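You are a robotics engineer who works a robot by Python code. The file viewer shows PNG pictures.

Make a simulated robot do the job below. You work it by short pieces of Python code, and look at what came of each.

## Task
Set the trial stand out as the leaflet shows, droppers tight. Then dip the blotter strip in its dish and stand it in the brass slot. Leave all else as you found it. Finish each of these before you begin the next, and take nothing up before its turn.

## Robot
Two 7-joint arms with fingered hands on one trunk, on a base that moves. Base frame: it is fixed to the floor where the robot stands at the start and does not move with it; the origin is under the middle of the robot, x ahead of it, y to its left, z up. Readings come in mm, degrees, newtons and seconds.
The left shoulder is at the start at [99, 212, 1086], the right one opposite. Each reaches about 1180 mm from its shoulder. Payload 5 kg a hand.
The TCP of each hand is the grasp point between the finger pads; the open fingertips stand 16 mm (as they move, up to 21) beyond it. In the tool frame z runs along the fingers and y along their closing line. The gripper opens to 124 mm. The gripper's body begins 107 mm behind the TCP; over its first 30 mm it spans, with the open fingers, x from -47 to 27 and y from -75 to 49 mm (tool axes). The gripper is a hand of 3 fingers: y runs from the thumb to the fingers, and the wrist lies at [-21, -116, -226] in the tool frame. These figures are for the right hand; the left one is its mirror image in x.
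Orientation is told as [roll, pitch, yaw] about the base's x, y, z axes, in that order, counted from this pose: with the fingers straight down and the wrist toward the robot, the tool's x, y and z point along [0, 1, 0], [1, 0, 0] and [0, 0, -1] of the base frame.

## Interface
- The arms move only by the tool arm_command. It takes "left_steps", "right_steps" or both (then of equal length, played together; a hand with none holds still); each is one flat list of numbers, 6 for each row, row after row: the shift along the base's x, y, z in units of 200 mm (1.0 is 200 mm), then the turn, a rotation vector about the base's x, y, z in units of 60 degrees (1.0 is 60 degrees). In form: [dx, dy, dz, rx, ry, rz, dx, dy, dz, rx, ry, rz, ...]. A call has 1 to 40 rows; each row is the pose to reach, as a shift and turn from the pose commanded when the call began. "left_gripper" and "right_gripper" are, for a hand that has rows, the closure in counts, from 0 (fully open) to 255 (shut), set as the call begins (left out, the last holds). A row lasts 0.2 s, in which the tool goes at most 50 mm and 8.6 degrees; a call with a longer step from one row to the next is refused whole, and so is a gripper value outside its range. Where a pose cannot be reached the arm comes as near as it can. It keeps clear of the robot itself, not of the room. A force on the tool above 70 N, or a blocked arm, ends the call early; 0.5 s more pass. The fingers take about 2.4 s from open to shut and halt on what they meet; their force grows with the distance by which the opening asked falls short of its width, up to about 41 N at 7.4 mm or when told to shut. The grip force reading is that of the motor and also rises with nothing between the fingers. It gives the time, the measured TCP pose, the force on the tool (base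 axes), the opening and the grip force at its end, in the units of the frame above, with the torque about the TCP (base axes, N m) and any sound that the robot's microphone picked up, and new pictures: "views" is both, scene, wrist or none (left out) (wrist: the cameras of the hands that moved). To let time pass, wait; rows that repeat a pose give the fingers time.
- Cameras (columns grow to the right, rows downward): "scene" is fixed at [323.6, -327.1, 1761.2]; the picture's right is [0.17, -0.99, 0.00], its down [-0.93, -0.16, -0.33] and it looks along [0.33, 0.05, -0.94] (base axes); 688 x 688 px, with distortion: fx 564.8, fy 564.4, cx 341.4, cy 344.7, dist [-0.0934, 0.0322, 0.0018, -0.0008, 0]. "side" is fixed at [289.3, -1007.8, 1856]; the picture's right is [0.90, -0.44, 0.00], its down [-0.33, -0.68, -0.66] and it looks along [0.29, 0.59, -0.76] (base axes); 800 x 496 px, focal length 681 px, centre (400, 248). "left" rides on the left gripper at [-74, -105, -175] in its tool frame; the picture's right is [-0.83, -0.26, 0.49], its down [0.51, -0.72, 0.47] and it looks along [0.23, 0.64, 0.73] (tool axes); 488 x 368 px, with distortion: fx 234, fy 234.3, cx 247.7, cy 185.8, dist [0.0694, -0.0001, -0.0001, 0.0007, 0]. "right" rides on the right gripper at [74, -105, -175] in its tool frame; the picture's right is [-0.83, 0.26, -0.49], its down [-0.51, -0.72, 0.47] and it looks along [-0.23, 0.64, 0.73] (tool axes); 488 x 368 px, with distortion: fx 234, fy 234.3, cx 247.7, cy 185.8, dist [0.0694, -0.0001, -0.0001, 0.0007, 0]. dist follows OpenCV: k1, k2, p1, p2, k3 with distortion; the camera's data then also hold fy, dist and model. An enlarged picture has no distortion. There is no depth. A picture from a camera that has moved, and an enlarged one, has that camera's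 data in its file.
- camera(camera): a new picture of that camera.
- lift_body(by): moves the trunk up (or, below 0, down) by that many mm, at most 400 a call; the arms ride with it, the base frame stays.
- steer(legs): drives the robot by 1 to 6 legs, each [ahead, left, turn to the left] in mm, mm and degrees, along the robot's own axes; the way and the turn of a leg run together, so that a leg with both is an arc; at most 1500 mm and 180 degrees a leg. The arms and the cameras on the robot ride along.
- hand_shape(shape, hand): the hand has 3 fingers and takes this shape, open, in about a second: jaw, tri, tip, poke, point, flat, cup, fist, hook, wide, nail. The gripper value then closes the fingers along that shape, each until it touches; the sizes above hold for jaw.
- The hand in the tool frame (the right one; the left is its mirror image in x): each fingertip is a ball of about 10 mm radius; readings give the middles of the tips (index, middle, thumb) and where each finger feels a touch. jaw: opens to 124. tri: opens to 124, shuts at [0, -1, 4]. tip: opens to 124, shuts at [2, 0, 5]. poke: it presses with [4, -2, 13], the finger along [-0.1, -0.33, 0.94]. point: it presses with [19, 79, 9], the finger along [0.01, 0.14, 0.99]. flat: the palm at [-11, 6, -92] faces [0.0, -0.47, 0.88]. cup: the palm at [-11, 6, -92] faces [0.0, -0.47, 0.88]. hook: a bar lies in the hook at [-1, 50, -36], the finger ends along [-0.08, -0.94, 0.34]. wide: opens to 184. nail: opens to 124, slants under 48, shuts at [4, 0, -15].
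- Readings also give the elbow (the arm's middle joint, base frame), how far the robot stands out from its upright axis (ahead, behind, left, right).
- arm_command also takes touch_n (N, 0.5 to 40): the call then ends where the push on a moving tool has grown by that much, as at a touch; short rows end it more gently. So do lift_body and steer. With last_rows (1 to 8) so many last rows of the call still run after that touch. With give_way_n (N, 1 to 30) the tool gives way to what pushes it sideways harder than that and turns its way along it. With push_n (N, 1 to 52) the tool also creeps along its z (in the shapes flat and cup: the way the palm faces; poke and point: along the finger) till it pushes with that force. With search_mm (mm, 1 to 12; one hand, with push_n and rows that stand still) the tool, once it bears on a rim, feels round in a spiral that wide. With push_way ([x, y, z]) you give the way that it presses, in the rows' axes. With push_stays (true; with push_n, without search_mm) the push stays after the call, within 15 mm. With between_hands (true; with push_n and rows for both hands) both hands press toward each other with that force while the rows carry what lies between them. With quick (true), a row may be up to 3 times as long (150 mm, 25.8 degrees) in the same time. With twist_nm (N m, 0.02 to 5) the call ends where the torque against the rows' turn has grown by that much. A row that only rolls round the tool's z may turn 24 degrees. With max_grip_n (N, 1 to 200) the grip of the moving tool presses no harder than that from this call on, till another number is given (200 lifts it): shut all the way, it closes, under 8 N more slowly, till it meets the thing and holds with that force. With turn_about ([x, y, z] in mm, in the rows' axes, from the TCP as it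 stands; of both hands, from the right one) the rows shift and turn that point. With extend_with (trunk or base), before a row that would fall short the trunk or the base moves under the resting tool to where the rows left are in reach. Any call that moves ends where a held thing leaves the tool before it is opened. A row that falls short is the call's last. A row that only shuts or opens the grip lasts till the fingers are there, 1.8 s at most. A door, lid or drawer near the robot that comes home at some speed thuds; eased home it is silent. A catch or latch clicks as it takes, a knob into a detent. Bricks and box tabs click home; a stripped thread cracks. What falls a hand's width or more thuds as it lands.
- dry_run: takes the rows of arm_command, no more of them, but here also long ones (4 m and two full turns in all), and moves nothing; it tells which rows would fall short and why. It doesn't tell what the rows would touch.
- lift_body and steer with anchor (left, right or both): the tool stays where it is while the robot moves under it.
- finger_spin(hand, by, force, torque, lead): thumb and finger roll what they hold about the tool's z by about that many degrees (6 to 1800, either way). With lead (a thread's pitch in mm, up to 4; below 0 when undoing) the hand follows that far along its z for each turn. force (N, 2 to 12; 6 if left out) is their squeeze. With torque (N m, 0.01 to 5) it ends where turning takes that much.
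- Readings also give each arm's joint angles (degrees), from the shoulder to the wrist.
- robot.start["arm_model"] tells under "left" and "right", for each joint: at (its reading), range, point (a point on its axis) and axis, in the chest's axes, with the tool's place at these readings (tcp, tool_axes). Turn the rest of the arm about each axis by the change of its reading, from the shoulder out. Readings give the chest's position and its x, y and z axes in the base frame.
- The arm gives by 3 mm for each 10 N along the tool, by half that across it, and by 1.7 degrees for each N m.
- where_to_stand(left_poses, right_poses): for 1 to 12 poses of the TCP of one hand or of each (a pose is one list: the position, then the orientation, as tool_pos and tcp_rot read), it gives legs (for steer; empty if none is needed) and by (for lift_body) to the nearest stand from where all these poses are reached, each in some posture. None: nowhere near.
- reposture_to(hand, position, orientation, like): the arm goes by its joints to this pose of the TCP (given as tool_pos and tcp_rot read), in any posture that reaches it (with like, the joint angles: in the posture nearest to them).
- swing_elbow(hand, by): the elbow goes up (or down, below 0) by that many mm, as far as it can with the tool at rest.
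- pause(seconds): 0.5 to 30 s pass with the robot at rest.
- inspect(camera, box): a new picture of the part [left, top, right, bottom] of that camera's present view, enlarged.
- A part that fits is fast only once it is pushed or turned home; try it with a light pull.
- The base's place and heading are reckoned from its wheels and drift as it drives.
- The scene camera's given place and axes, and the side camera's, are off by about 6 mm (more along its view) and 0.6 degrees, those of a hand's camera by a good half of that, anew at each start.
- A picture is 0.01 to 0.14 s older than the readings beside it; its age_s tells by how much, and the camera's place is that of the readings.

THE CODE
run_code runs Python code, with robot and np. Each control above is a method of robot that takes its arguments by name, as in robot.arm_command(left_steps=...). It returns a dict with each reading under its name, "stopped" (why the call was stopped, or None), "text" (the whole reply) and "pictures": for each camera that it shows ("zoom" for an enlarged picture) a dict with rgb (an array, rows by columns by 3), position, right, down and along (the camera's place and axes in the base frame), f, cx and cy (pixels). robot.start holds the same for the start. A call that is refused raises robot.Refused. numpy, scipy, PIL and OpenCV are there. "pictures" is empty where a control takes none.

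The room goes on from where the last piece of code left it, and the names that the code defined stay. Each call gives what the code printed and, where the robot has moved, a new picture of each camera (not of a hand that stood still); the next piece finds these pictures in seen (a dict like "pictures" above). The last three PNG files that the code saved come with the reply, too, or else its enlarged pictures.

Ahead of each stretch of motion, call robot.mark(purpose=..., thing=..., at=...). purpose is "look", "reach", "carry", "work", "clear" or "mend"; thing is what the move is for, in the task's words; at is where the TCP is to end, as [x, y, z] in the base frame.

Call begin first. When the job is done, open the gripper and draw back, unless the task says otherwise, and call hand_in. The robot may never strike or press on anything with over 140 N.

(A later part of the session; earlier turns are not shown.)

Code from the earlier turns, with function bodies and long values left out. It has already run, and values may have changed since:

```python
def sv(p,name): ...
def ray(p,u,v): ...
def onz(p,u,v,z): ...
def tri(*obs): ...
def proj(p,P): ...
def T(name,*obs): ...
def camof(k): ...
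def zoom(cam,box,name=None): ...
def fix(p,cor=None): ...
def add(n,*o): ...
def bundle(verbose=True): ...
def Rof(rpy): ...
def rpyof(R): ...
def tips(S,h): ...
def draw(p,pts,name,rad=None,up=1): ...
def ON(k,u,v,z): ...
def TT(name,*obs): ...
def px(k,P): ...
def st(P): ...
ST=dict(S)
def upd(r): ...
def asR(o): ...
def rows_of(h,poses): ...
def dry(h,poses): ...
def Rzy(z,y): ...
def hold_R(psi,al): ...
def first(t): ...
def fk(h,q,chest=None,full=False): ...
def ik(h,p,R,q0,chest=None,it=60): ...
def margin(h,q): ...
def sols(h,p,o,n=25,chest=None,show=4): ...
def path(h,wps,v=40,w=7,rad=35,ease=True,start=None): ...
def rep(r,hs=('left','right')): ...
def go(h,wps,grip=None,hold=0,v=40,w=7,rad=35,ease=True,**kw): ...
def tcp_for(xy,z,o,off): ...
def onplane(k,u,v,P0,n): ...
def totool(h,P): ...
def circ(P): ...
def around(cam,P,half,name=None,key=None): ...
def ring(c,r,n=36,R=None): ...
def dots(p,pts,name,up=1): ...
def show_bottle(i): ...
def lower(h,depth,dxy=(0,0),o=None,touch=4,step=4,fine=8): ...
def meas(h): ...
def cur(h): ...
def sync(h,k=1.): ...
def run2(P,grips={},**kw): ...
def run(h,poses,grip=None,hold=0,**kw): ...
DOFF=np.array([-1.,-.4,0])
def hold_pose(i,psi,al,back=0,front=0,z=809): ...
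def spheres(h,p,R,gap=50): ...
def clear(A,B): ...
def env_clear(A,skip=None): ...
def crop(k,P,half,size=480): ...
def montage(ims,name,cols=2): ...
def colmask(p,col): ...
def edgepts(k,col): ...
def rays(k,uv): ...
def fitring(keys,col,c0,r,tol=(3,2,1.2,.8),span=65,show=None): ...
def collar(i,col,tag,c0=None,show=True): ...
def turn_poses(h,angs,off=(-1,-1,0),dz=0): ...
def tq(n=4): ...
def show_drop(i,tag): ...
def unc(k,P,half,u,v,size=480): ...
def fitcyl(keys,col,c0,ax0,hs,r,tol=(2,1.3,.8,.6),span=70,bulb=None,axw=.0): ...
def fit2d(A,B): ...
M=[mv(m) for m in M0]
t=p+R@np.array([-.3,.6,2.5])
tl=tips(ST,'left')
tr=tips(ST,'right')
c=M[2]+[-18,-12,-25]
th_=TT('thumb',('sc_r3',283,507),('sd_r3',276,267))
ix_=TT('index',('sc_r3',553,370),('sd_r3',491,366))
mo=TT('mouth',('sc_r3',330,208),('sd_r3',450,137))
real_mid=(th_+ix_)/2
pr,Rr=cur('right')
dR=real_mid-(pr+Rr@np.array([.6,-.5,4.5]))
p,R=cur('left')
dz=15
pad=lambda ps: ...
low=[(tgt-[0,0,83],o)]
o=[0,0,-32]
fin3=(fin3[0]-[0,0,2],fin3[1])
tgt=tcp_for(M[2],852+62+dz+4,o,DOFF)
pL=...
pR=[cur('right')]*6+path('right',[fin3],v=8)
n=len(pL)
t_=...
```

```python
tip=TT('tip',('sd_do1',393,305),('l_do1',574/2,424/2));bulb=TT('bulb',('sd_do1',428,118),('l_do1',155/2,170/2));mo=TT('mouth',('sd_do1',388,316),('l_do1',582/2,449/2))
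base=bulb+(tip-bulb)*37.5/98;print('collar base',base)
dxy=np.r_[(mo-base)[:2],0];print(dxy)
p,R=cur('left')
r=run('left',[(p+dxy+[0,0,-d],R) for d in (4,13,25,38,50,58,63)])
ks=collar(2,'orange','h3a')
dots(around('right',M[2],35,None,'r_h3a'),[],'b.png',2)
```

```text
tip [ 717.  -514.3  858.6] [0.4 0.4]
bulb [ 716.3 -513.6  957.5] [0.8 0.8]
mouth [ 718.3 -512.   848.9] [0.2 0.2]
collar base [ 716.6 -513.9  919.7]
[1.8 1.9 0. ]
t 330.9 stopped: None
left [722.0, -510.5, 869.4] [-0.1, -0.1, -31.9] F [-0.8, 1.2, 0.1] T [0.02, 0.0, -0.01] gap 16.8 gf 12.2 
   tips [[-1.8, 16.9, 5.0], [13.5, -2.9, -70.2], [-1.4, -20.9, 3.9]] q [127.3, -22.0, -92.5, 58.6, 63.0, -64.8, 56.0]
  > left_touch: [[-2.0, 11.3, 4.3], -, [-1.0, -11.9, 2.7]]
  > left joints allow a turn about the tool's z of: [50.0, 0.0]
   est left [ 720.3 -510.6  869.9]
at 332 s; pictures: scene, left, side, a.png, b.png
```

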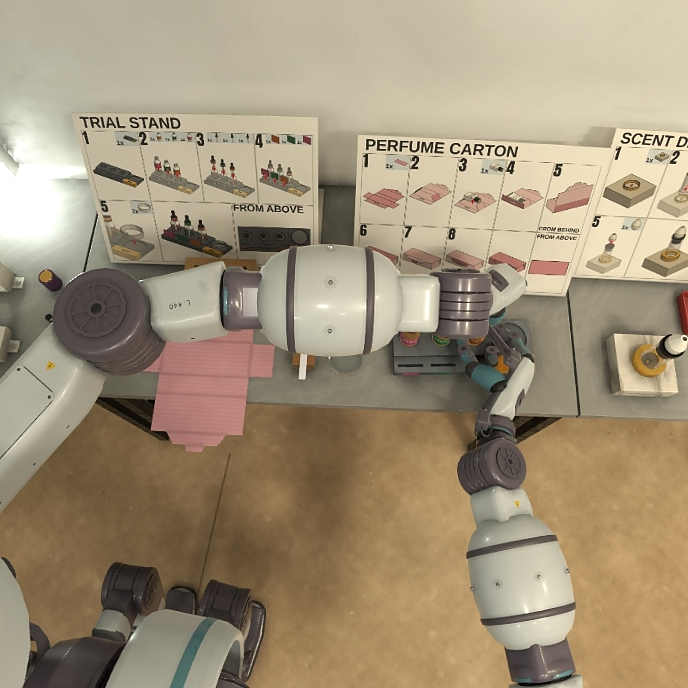

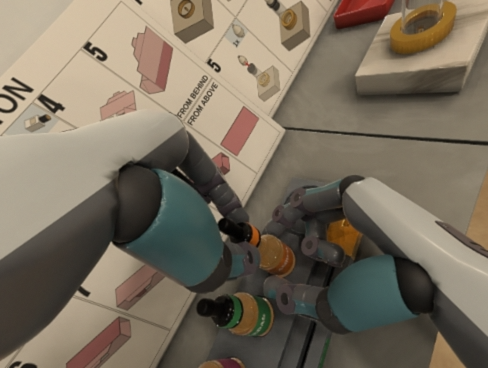

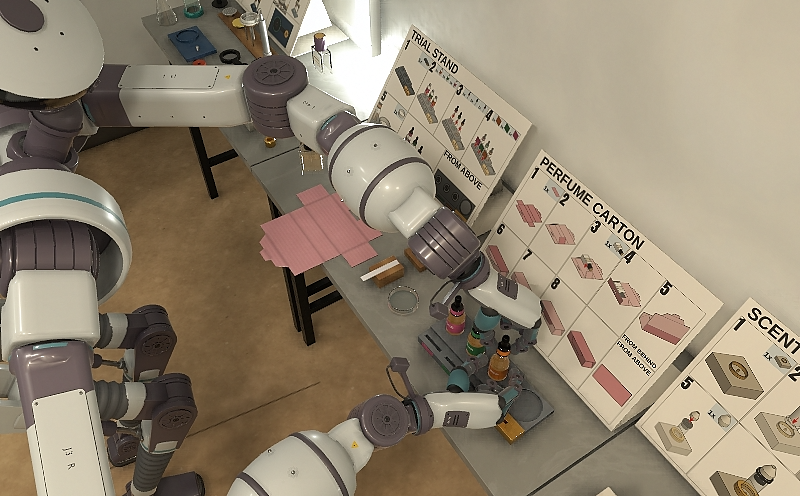

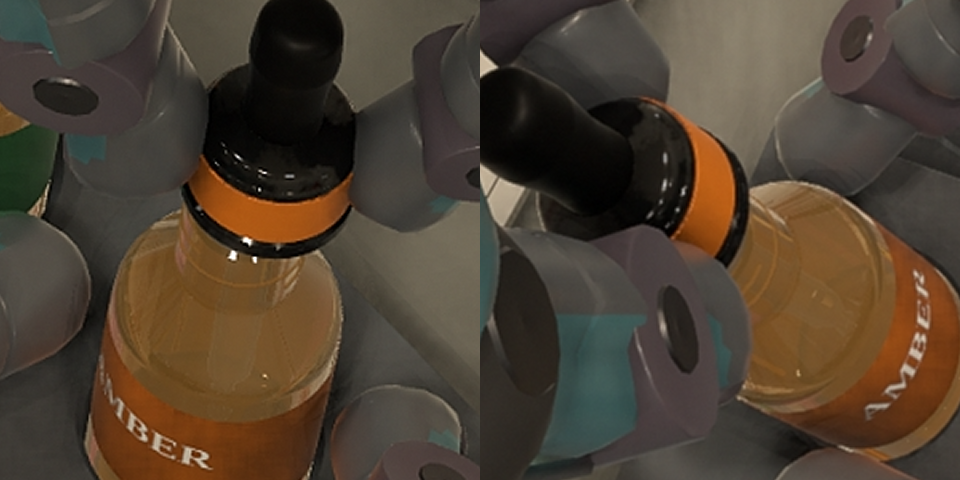

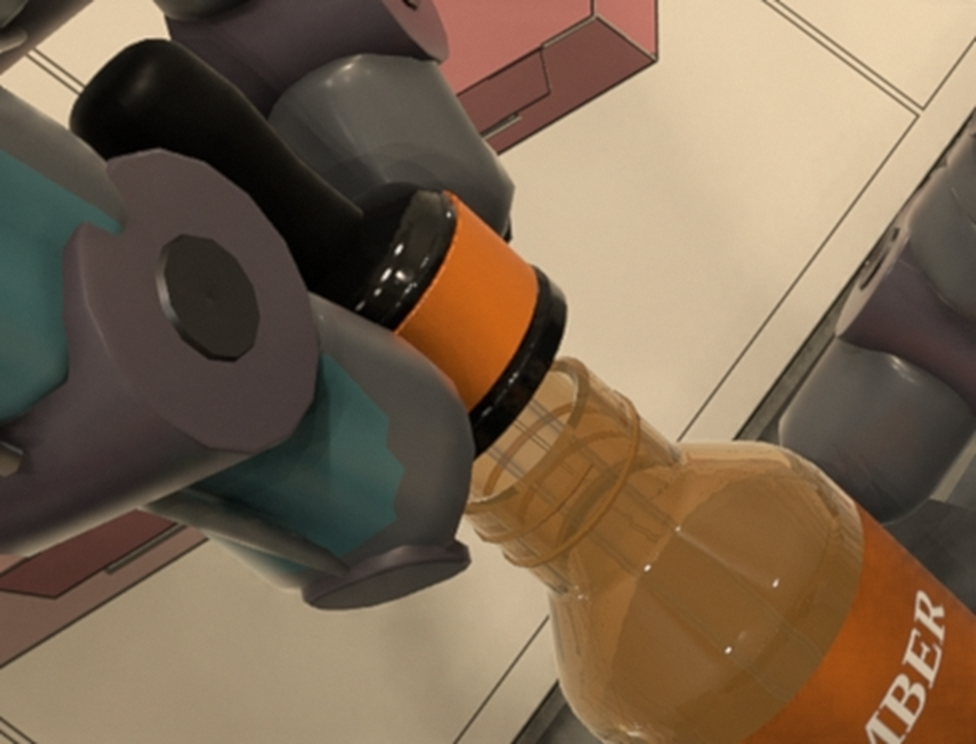

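```python
p,R=cur('left')
r=run('left',[(p+[-1.5,0.1,-.5],R),(p+[-2.7,0.2,-1.5],R)])
ks=collar(2,'orange','h3b')
dots(around('right',M[2],35,None,'r_h3b'),[],'b.png',2)
```

```text
t 337.1 stopped: None
left [716.8, -510.1, 868.0] [-0.1, -0.1, -31.9] F [-0.3, 0.0, 0.3] T [0.01, 0.01, 0.0] gap 16.9 gf 12.1 
   tips [[-1.8, 16.9, 5.0], [13.5, -2.9, -70.2], [-0.1, -19.6, 2.9]] q [127.2, -21.7, -92.6, 59.6, 62.6, -65.0, 56.8]
  > left_touch: [[-2.2, 11.1, 3.9], -, [-1.2, -11.5, 3.5]]
  > left joints allow a turn about the tool's z of: [60.0, 0.0]
   est left [ 717.4 -510.3  868.3]
at 339 s; pictures: scene, left, side, a.png, b.png
```

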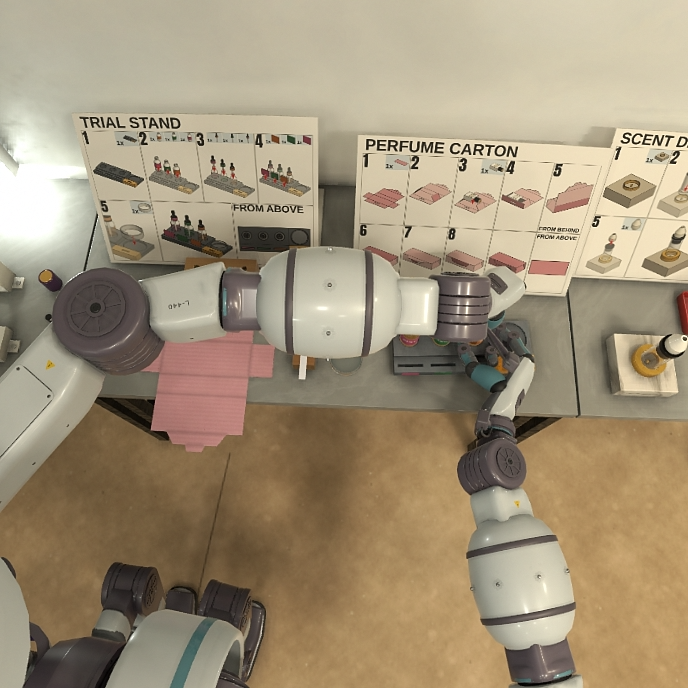

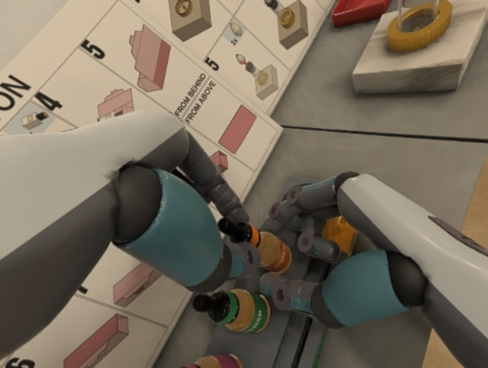

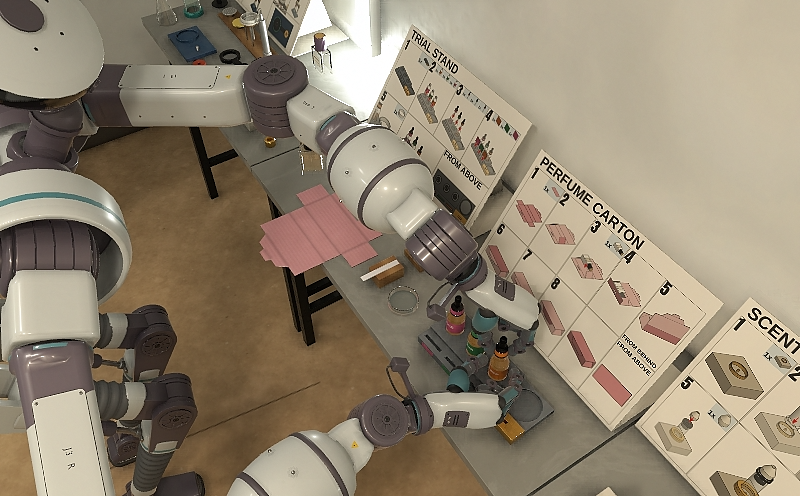

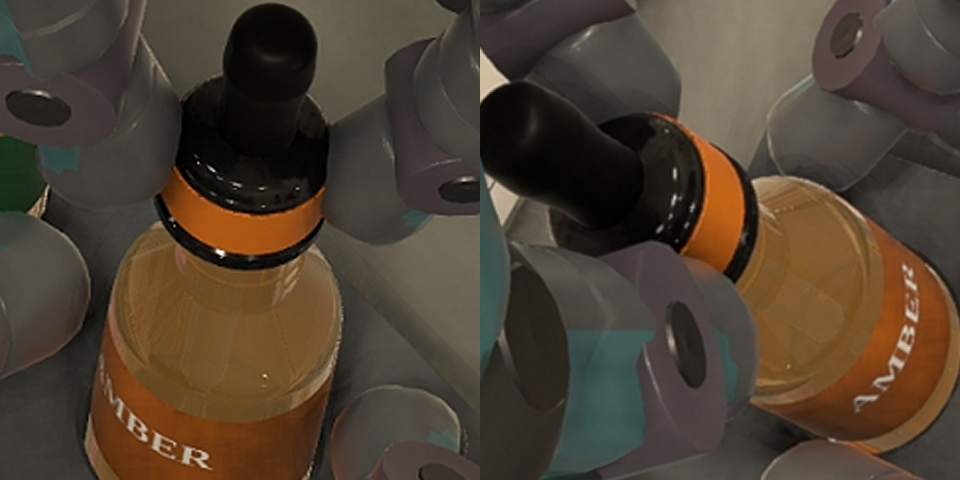

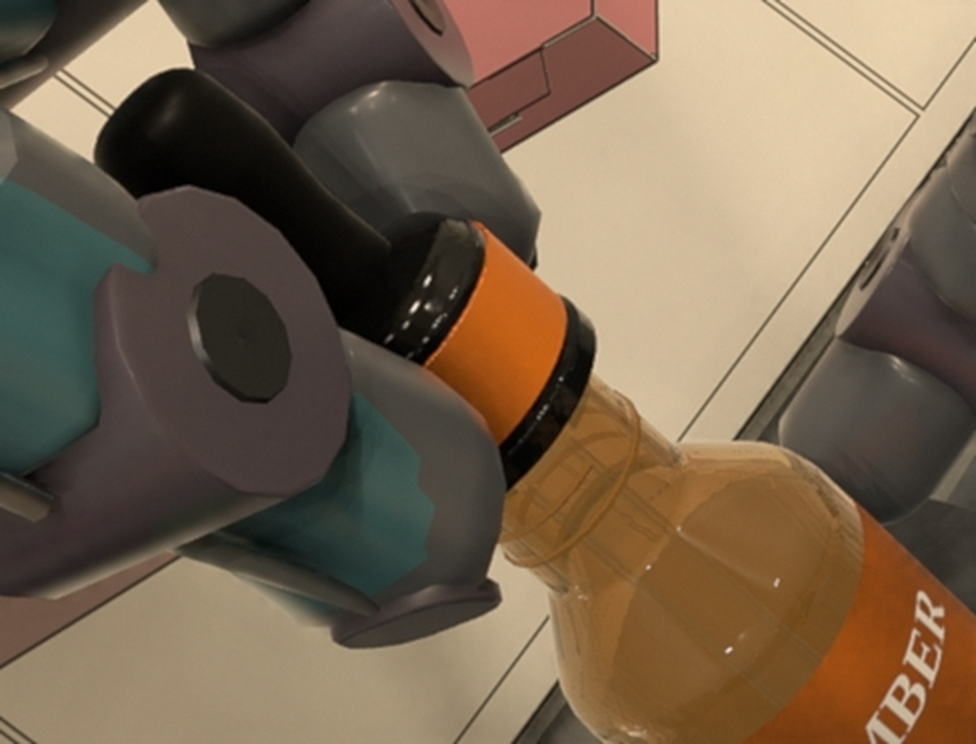

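```python
p,R=cur('left')
r=run('left',[(p+[0,0,-d],R) for d in (2,4,6,8,10,12,14,16)],touch_n=2.5)
ks=collar(2,'orange','h3c')
dots(around('right',M[2],35,None,'r_h3c'),[],'b.png',2)
```

```text
t 345.0 stopped: stopped in row 8 (left hand): the force on the tool changed by as much as was asked; the commanded pose now lies on the row's line, as far along as the tool got
left [717.7, -509.3, 854.9] [-0.1, -0.2, -31.9] F [-0.4, 0.5, 0.2] T [0.0, -0.04, 0.01] gap 16.9 gf 12.2 
   tips [[-1.0, 17.9, 4.9], [13.5, -2.9, -70.2], [-0.1, -19.6, 2.9]] q [126.1, -21.7, -93.0, 59.6, 61.6, -64.5, 57.0]
  > left_touch: [[-1.7, 11.4, 4.2], -, [-1.2, -12.3, 2.6]]
  > left joints allow a turn about the tool's z of: [60.0, 0.0]
  > stopped in row 8 (left hand): the force on the tool changed by as much as was asked; the commanded pose now lies on the row's line, as far along as the tool got
   est left [ 717.7 -509.3  854.9]
at 346 s; pictures: scene, left, side, a.png, b.png
```

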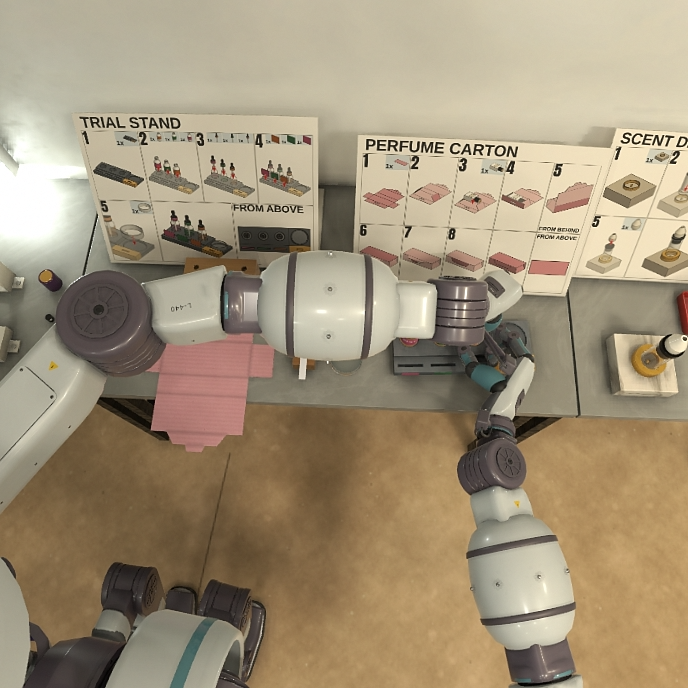

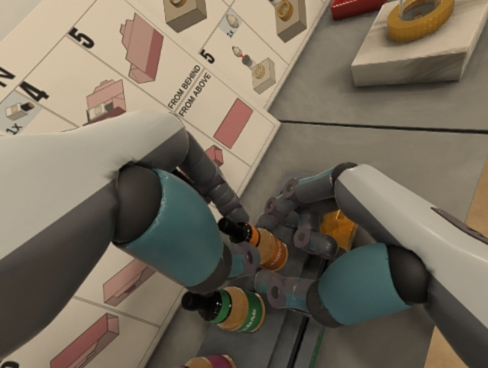

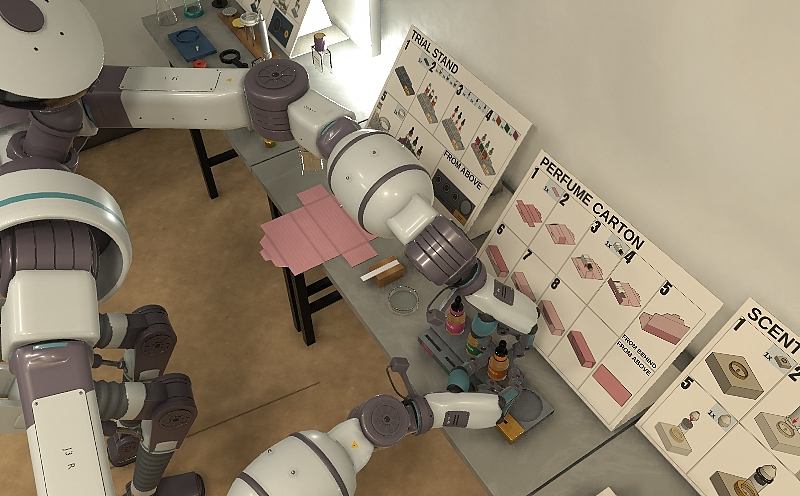

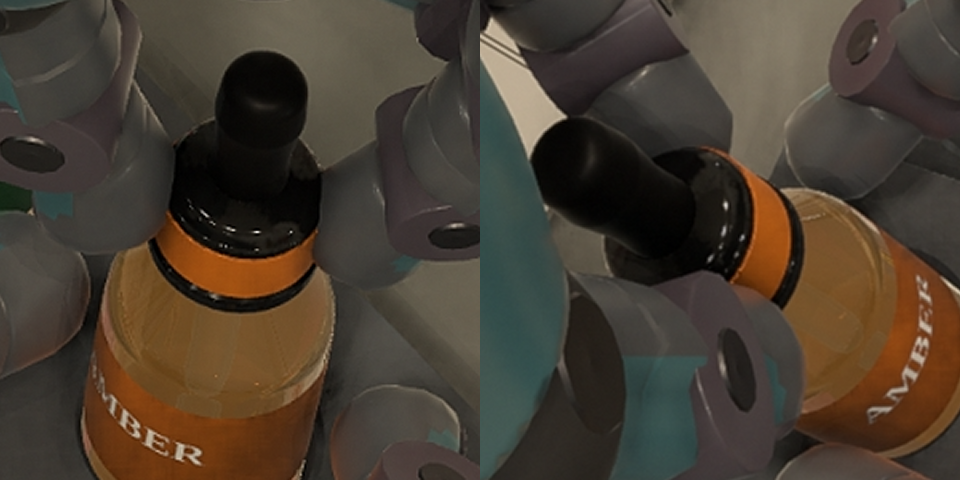

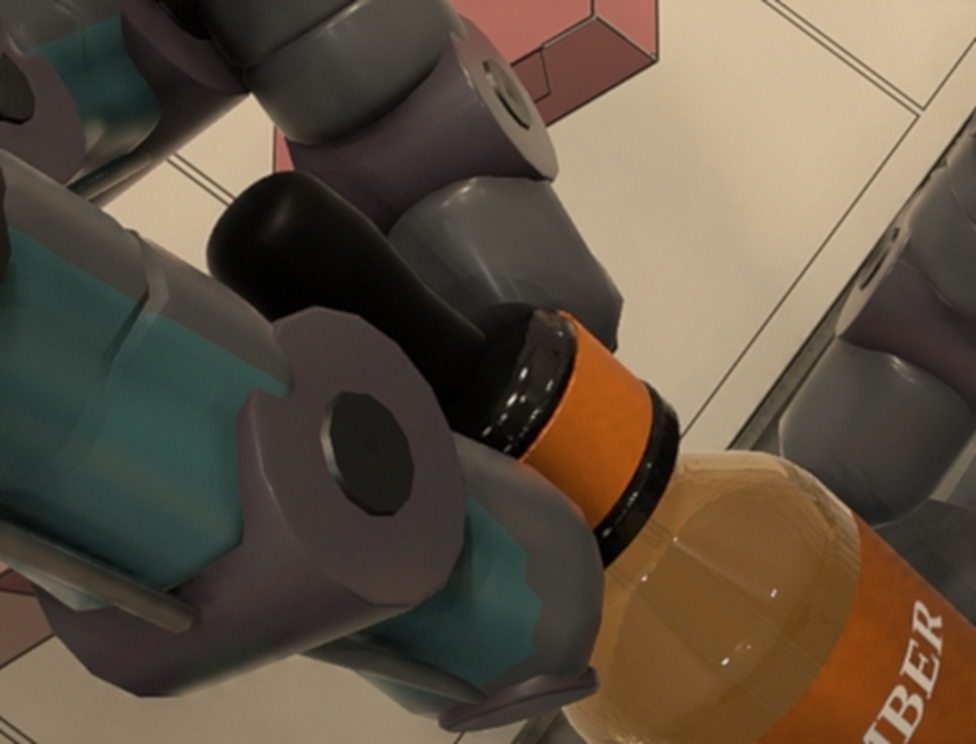

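```python
robot.mark(purpose='reach',thing='amber bottle (to hold it still)',at=cur('right')[0].tolist())
r=run('right',[cur('right')],grip=255,max_grip_n=28,hold=2)
print(ST['left_wrist_force'])
ks=collar(2,'orange','h3d')
dots(around('left',M[2]+[-10,0,-30],70),[],'b.png',2)
```

```text
t 348.4 stopped: None
right [712.4, -514.0, 808.5] [69.9, 0.5, -55.2] F [0.4, 0.4, 0.2] T [0.1, 0.03, -0.03] gap 25.7 gf 28.0 
   tips [[3.1, 21.8, 5.7], [-12.8, -3.4, -68.9], [0.1, -24.4, 3.2]] q [7.0, 66.8, 13.8, 116.1, 2.4, -24.7, 144.3]
  > left_mean force: [-0.04, -0.02, 0.79]
  > left_touch: [[-1.3, 11.0, 5.2], -, [-1.5, -11.5, 3.1]]
  > right_mean force: [-0.04, 0.26, 0.01]
  > right_touch: [[3.0, 16.3, 5.3], -, [-0.1, -16.5, 3.7]]
  > right joints allow a turn about the tool's z of: [150.0, -360.0]
   est right [ 712.8 -513.5  808.6]
[0.4, 0.5, 0.9]
at 350 s; pictures: scene, right, side, a.png, b.png
```

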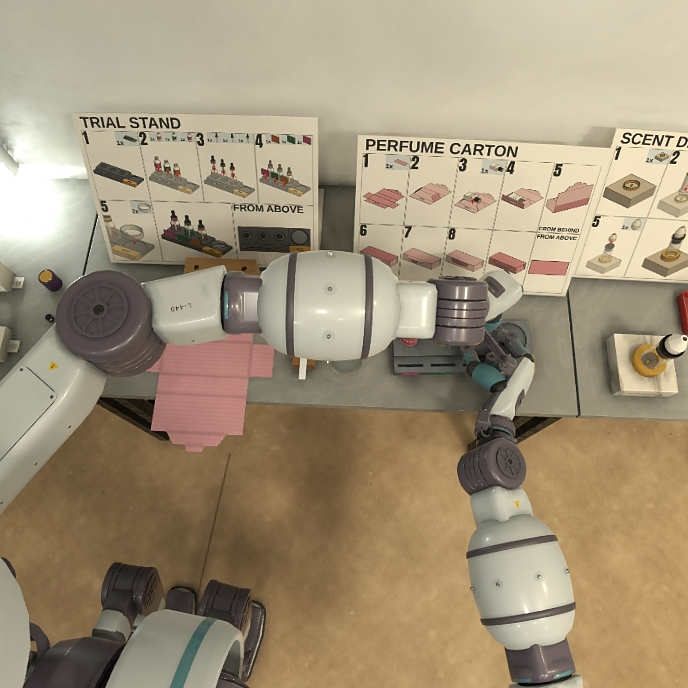

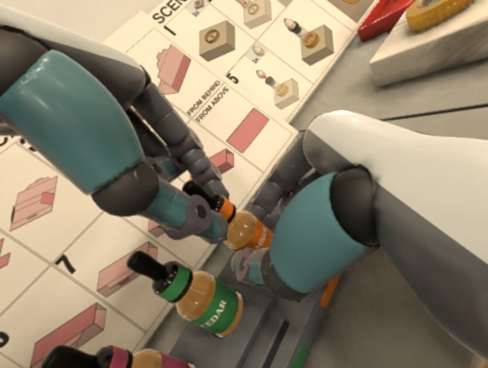

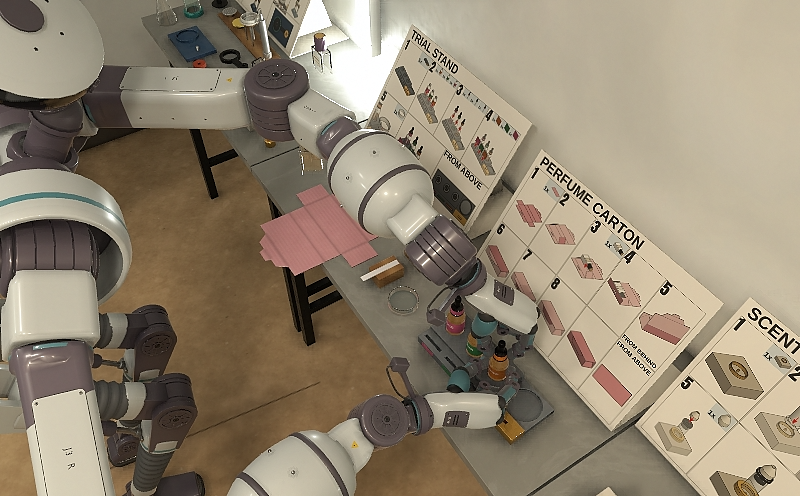

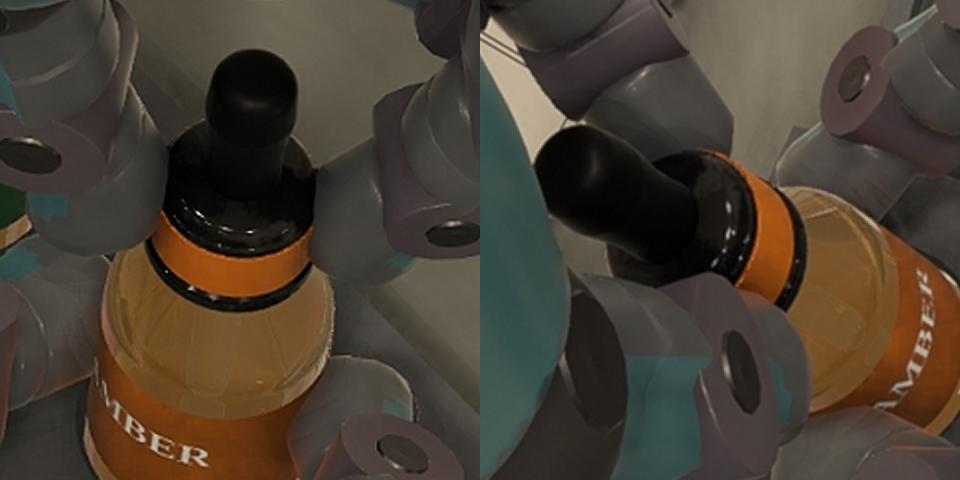

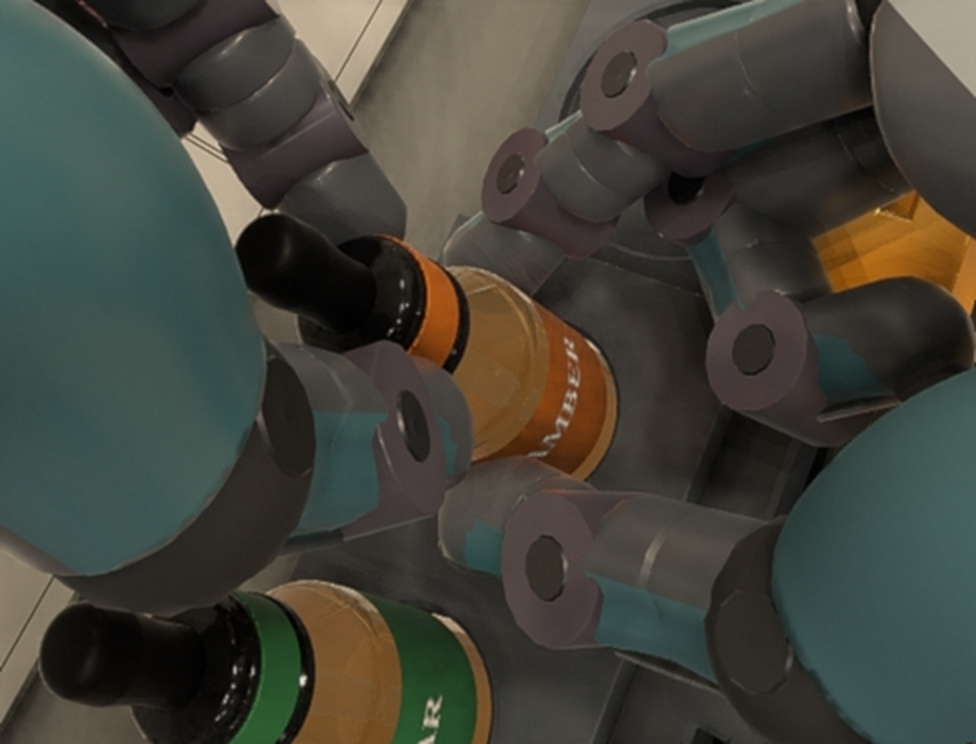

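```python
robot.mark(purpose='work',thing='orange dropper',at=(meas('left')[0]-[0,0,2.5]).tolist())
r=upd(robot.finger_spin(hand='left',by=400,force=10,torque=0.06,lead=2));rep(r);sync('left',.7)
ks=collar(2,'orange','h3e')
dots(around('right',M[2],35,None,'r_h3e'),[],'b.png',2)
```

```text
t 362.8 stopped: the twist at the wrist rose to the torque asked for
left [718.3, -510.0, 852.8] [-0.1, -0.1, -31.9] F [-0.5, 0.2, 0.5] T [-0.02, 0.01, 0.03] gap 17.8 gf 0.0 
   tips [[-10.7, 18.9, 5.3], [13.3, -3.8, -62.4], [8.4, -22.7, 4.2]] q [125.9, -21.8, -93.1, 59.4, 61.6, -64.5, 57.0]
right [712.3, -514.2, 808.6] [69.9, 0.3, -55.1] F [-0.5, 0.2, 0.3] T [-0.02, -0.01, 0.0] gap 25.3 gf 27.9 
   tips [[3.1, 21.8, 5.7], [-12.3, -3.5, -71.5], [1.4, -24.6, 2.6]] q [7.0, 66.8, 13.9, 116.1, 2.3, -24.6, 144.2]
  > right_touch: [[2.5, 15.9, 4.2], -, [2.5, -16.7, 3.8]]
  > fingers rolled: 252.0
  > strokes: 6
  > stopped: the twist at the wrist rose to the torque asked for
at 364 s; pictures: scene, left, side, a.png, b.png
```

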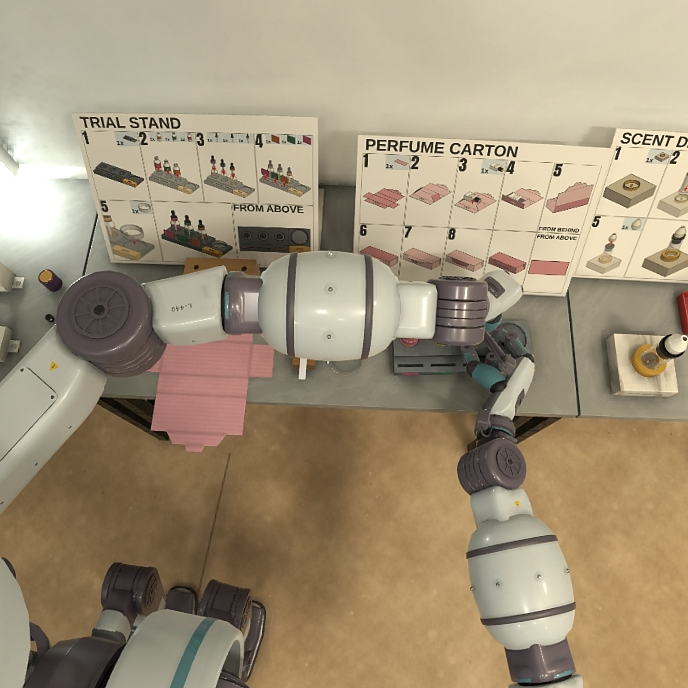

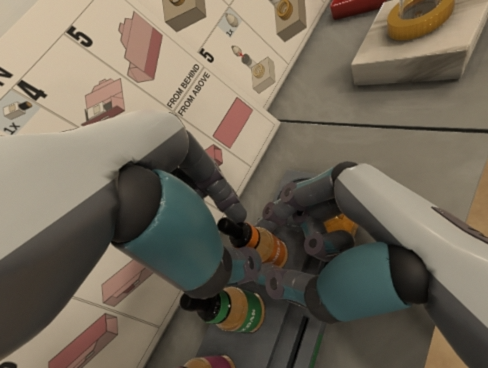

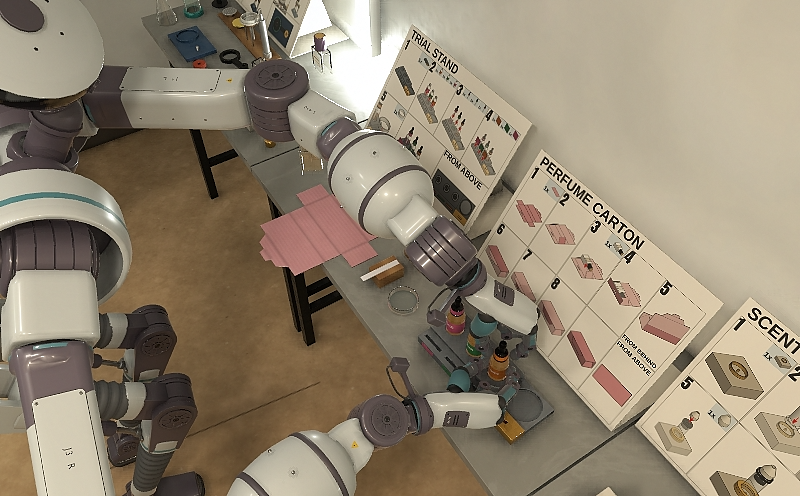

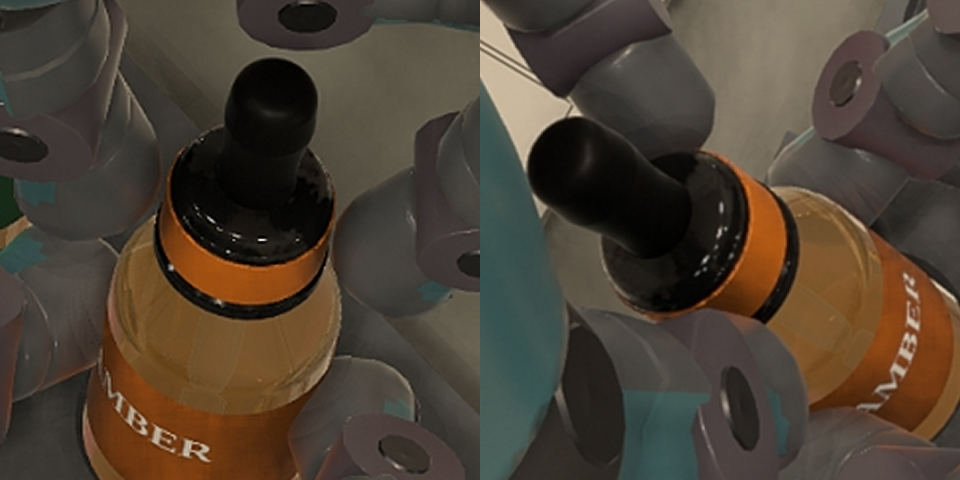

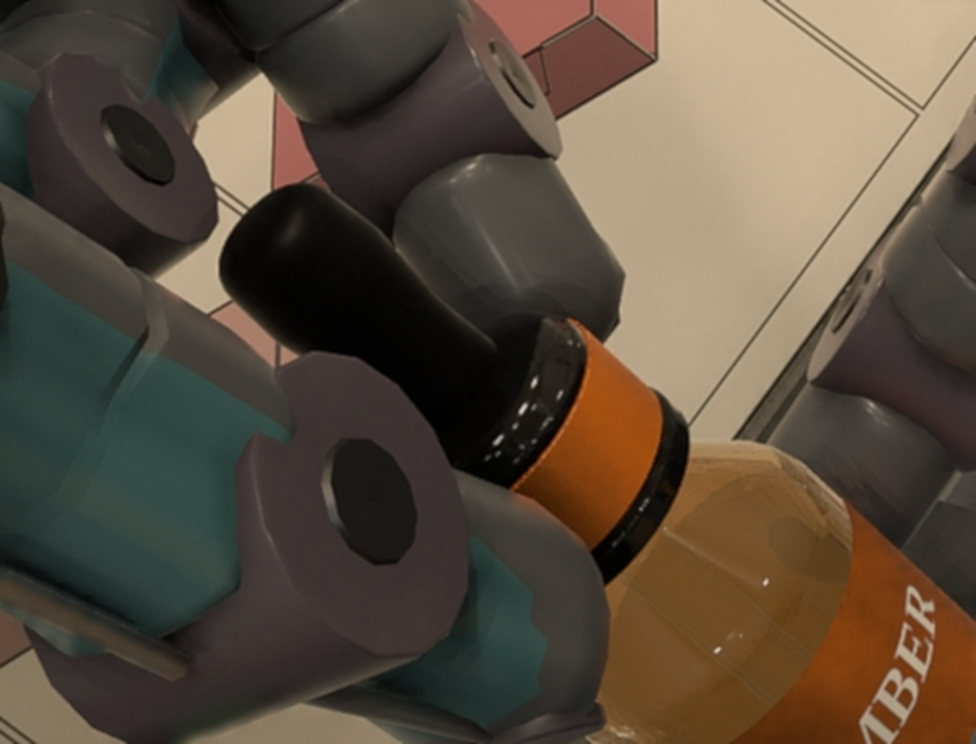

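```python
r=upd(robot.finger_spin(hand='left',by=70,force=12));rep(r);sync('left',.4)
ks=collar(2,'orange','h3f')
b=TT('bulb',unc('sd_h3f',M[2]-[0,0,8],36,271,103),unc('l_h3f',M[2]-[0,0,8],36,105,170))
```

```text
t 379.5 stopped: None
left [718.1, -510.0, 852.8] [-0.1, -0.1, -31.9] F [0.1, 0.3, 0.9] T [0.04, 0.0, 0.01] gap 29.5 gf 0.1 
   tips [[-2.9, 23.0, 5.5], [12.0, -3.6, -62.8], [1.5, -25.2, 3.6]] q [125.9, -21.8, -93.1, 59.4, 61.6, -64.5, 57.0]
right [712.4, -514.2, 808.7] [70.0, 0.3, -55.1] F [0.0, 0.1, -1.1] T [0.02, 0.0, -0.06] gap 24.7 gf 27.9 
   tips [[3.4, 21.9, 5.5], [-12.3, -3.5, -71.5], [2.2, -23.9, 4.3]] q [7.0, 66.8, 13.9, 116.1, 2.3, -24.6, 144.2]
  > left_mean force: [0.32, -0.04, -0.06]
  > right_mean force: [-0.15, -0.02, 0.13]
  > right_touch: [[3.7, 16.0, 5.5], -, [2.2, -17.2, 2.2]]
  > fingers rolled: 67.0
  > strokes: 4
bulb [ 719.4 -511.1  875. ] [0.3 0.3]
at 380 s; pictures: scene, side, a.png
```

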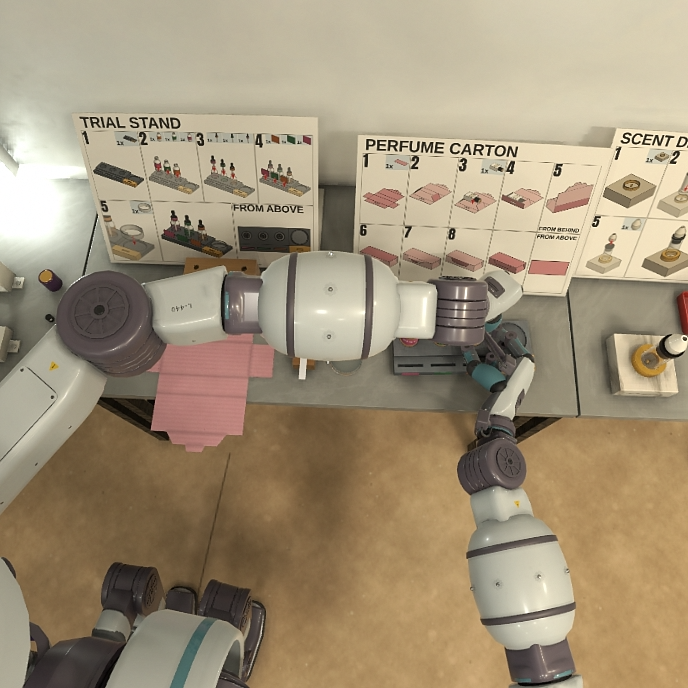

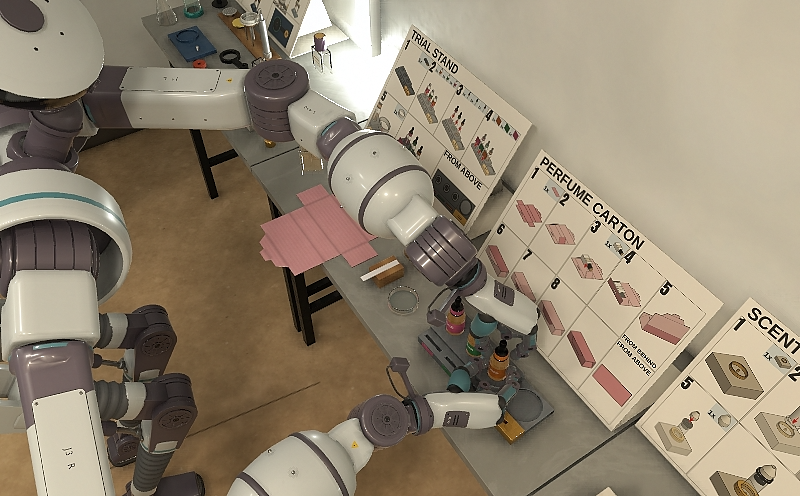

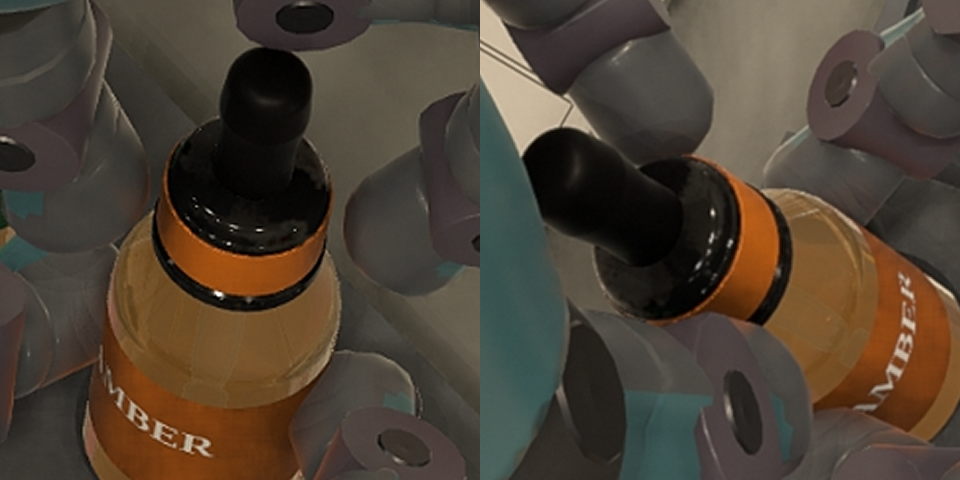

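```python
P=M[2]-[0,0,8]
b=TT('bulb',unc('sd_h3f',P,36,266,92),unc('l_h3f',P,36,94,180))
cc,aa,n,e=fitcyl(ks,'orange',b-[1,1,37.5],[.03,.03],[2.3,11.3],12.4,tol=(1.3,.8,.6),bulb=(b,37.5));print(cc,aa*100,n,e)
cm=cc+aa*8;pl,Rl=meas('left');ct=(cm-pl)@Rl;print('collar in tool',ct)
pl,Rl=cur('left');sh=Rl@np.array([(ct[0]+2.0)*.75,(ct[1]+1.5)*.5,.5]);print(sh)
pr,Rr=cur('right')
r=run2({'left':[(pl+sh,Rl)]*4,'right':[(pr,Rr)]},{'left':255,'right':255},max_grip_n=37)
ks=collar(2,'orange','h3g')
```

```text
bulb [ 719.7 -509.3  875.2] [0.3 0.3]
[ 718.7 -510.3  837.8] [ 2.7  2.7 99.9] [0, 0, 0, 0] 0.0
collar in tool [0.4 0.7 7. ]
[ 1.9  0.9 -0.5]
t 386.2 stopped: None
left [721.0, -508.4, 852.1] [0.0, -0.1, -31.8] F [0.1, 0.1, 0.8] T [0.0, 0.02, 0.05] gap 18.5 gf 37.1 
   tips [[-3.0, 17.9, 4.4], [11.9, -4.1, -69.8], [0.0, -17.5, 3.4]] q [125.9, -21.7, -93.1, 59.4, 61.5, -64.4, 56.9]
right [712.7, -514.4, 809.0] [70.0, 0.3, -55.2] F [1.6, -0.1, 2.1] T [-0.02, -0.06, -0.1] gap 23.8 gf 36.9 
   tips [[2.7, 20.8, 4.7], [-12.3, -3.5, -71.5], [2.2, -23.9, 4.3]] q [7.1, 66.7, 13.9, 116.1, 2.2, -24.7, 144.2]
  > left_mean force: [-0.21, 0.15, 0.16]
  > left_touch: [[-3.6, 11.3, 4.1], -, [-1.2, -11.0, 2.2]]
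  > right_mean force: [1.27, -0.97, 0.81]
  > right_touch: [[1.7, 15.6, 4.7], -, [2.6, -17.7, 3.2]]
  > left joints allow a turn about the tool's z of: [60.0, 0.0]
  > right joints allow a turn about the tool's z of: [150.0, -360.0]
   est left [ 720.3 -508.8  852.5]
   est right [ 712.8 -513.5  808.6]
at 387 s; pictures: scene, left, side, a.png
```

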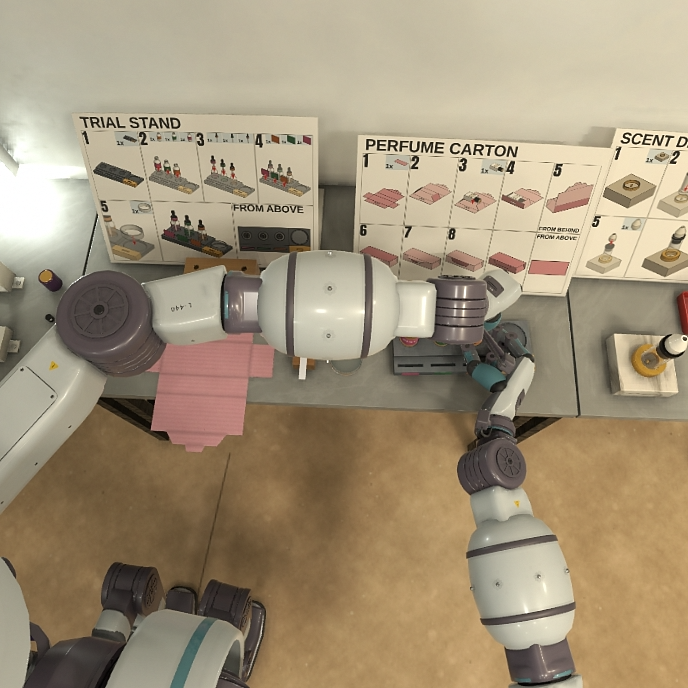

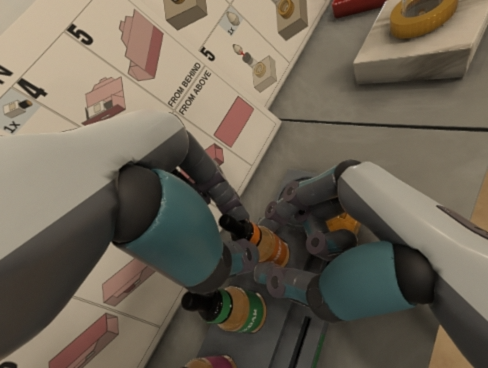

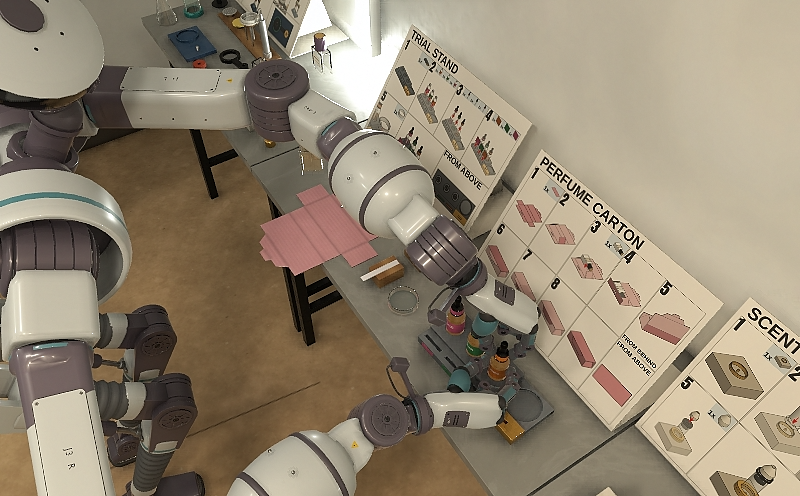

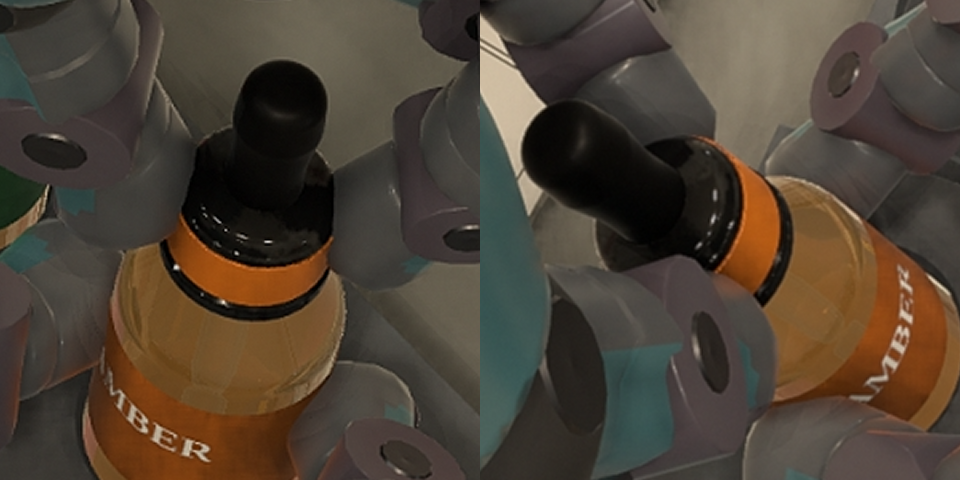

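```python
robot.mark(purpose='work',thing='orange dropper',at=cur('left')[0].tolist())
ps=turn_poses('left',np.arange(3,43,3),off=(-2,-.5,0))
Rs=spheres('right',*cur('right'),25)
print(np.array([clear(spheres('left',p,R,17),Rs) for p,R in ps]),np.array([env_clear(spheres('left',p,R,17),2)[0] for p,R in ps]),first(dry('left',ps)['text']))
r=run('left',ps,twist_nm=0.27)
print('right',ST['right_wrist_force'],ST['right_torque'],ST.get('right_touch'),ST['right_fingertips'])
tq(2)
ks=collar(2,'orange','h3h')
```

```text
[18.8 19.  19.2 19.5 19.7 20.1 20.4 20.8 21.2 21.2 21.  20.8 20.7 20.5] [18.1 16.4 14.8 13.2 11.7 10.2  8.9  7.6  6.5  5.6  4.8  4.2  3.9  3.7] every row is in reach
t 390.5 stopped: stopped in row 11 (left hand): the torque grew by the amount asked; the commanded pose is now the measured one
left [719.9, -507.9, 852.5] [0.0, -0.4, -61.8] F [0.5, 1.1, 0.1] T [-0.04, -0.01, 0.24] gap 17.3 gf 37.3 
   tips [[-1.7, 18.0, 4.9], [12.4, -3.2, -70.0], [-4.9, -17.1, 3.2]] q [121.7, -18.9, -87.3, 56.4, 74.8, -55.2, 16.4]
  > left_touch: [[-3.9, 12.8, 3.9], -, [-6.4, -9.4, 2.1]]
  > right_touch: [[1.3, 14.9, 5.6], -, [0.9, -18.3, 2.7]]
  > left joints allow a turn about the tool's z of: [30.0, -40.0]
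  > stopped in row 11 (left hand): the torque grew by the amount asked; the commanded pose is now the measured one
   est left [ 719.9 -507.9  852.5]
right [-1.5, -1.4, 1.1] [0.07, 0.01, -0.27] [[1.3, 14.9, 5.6], None, [0.9, -18.3, 2.7]] [[1.5, 20.6, 3.8], [-12.3, -3.5, -71.5], [1.5, -25.1, 4.8]]
torque [[0.26, 0.02], [0.29, -0.13]] mean 0.110 tips [[-4.4, 7.6, 1.6], [12.4, -3.2, -70.0], [5.2, -5.2, -1.6]] [[-5.8, 0.7, 1.2], None, None]
at 392 s; pictures: scene, left, side, a.png
```

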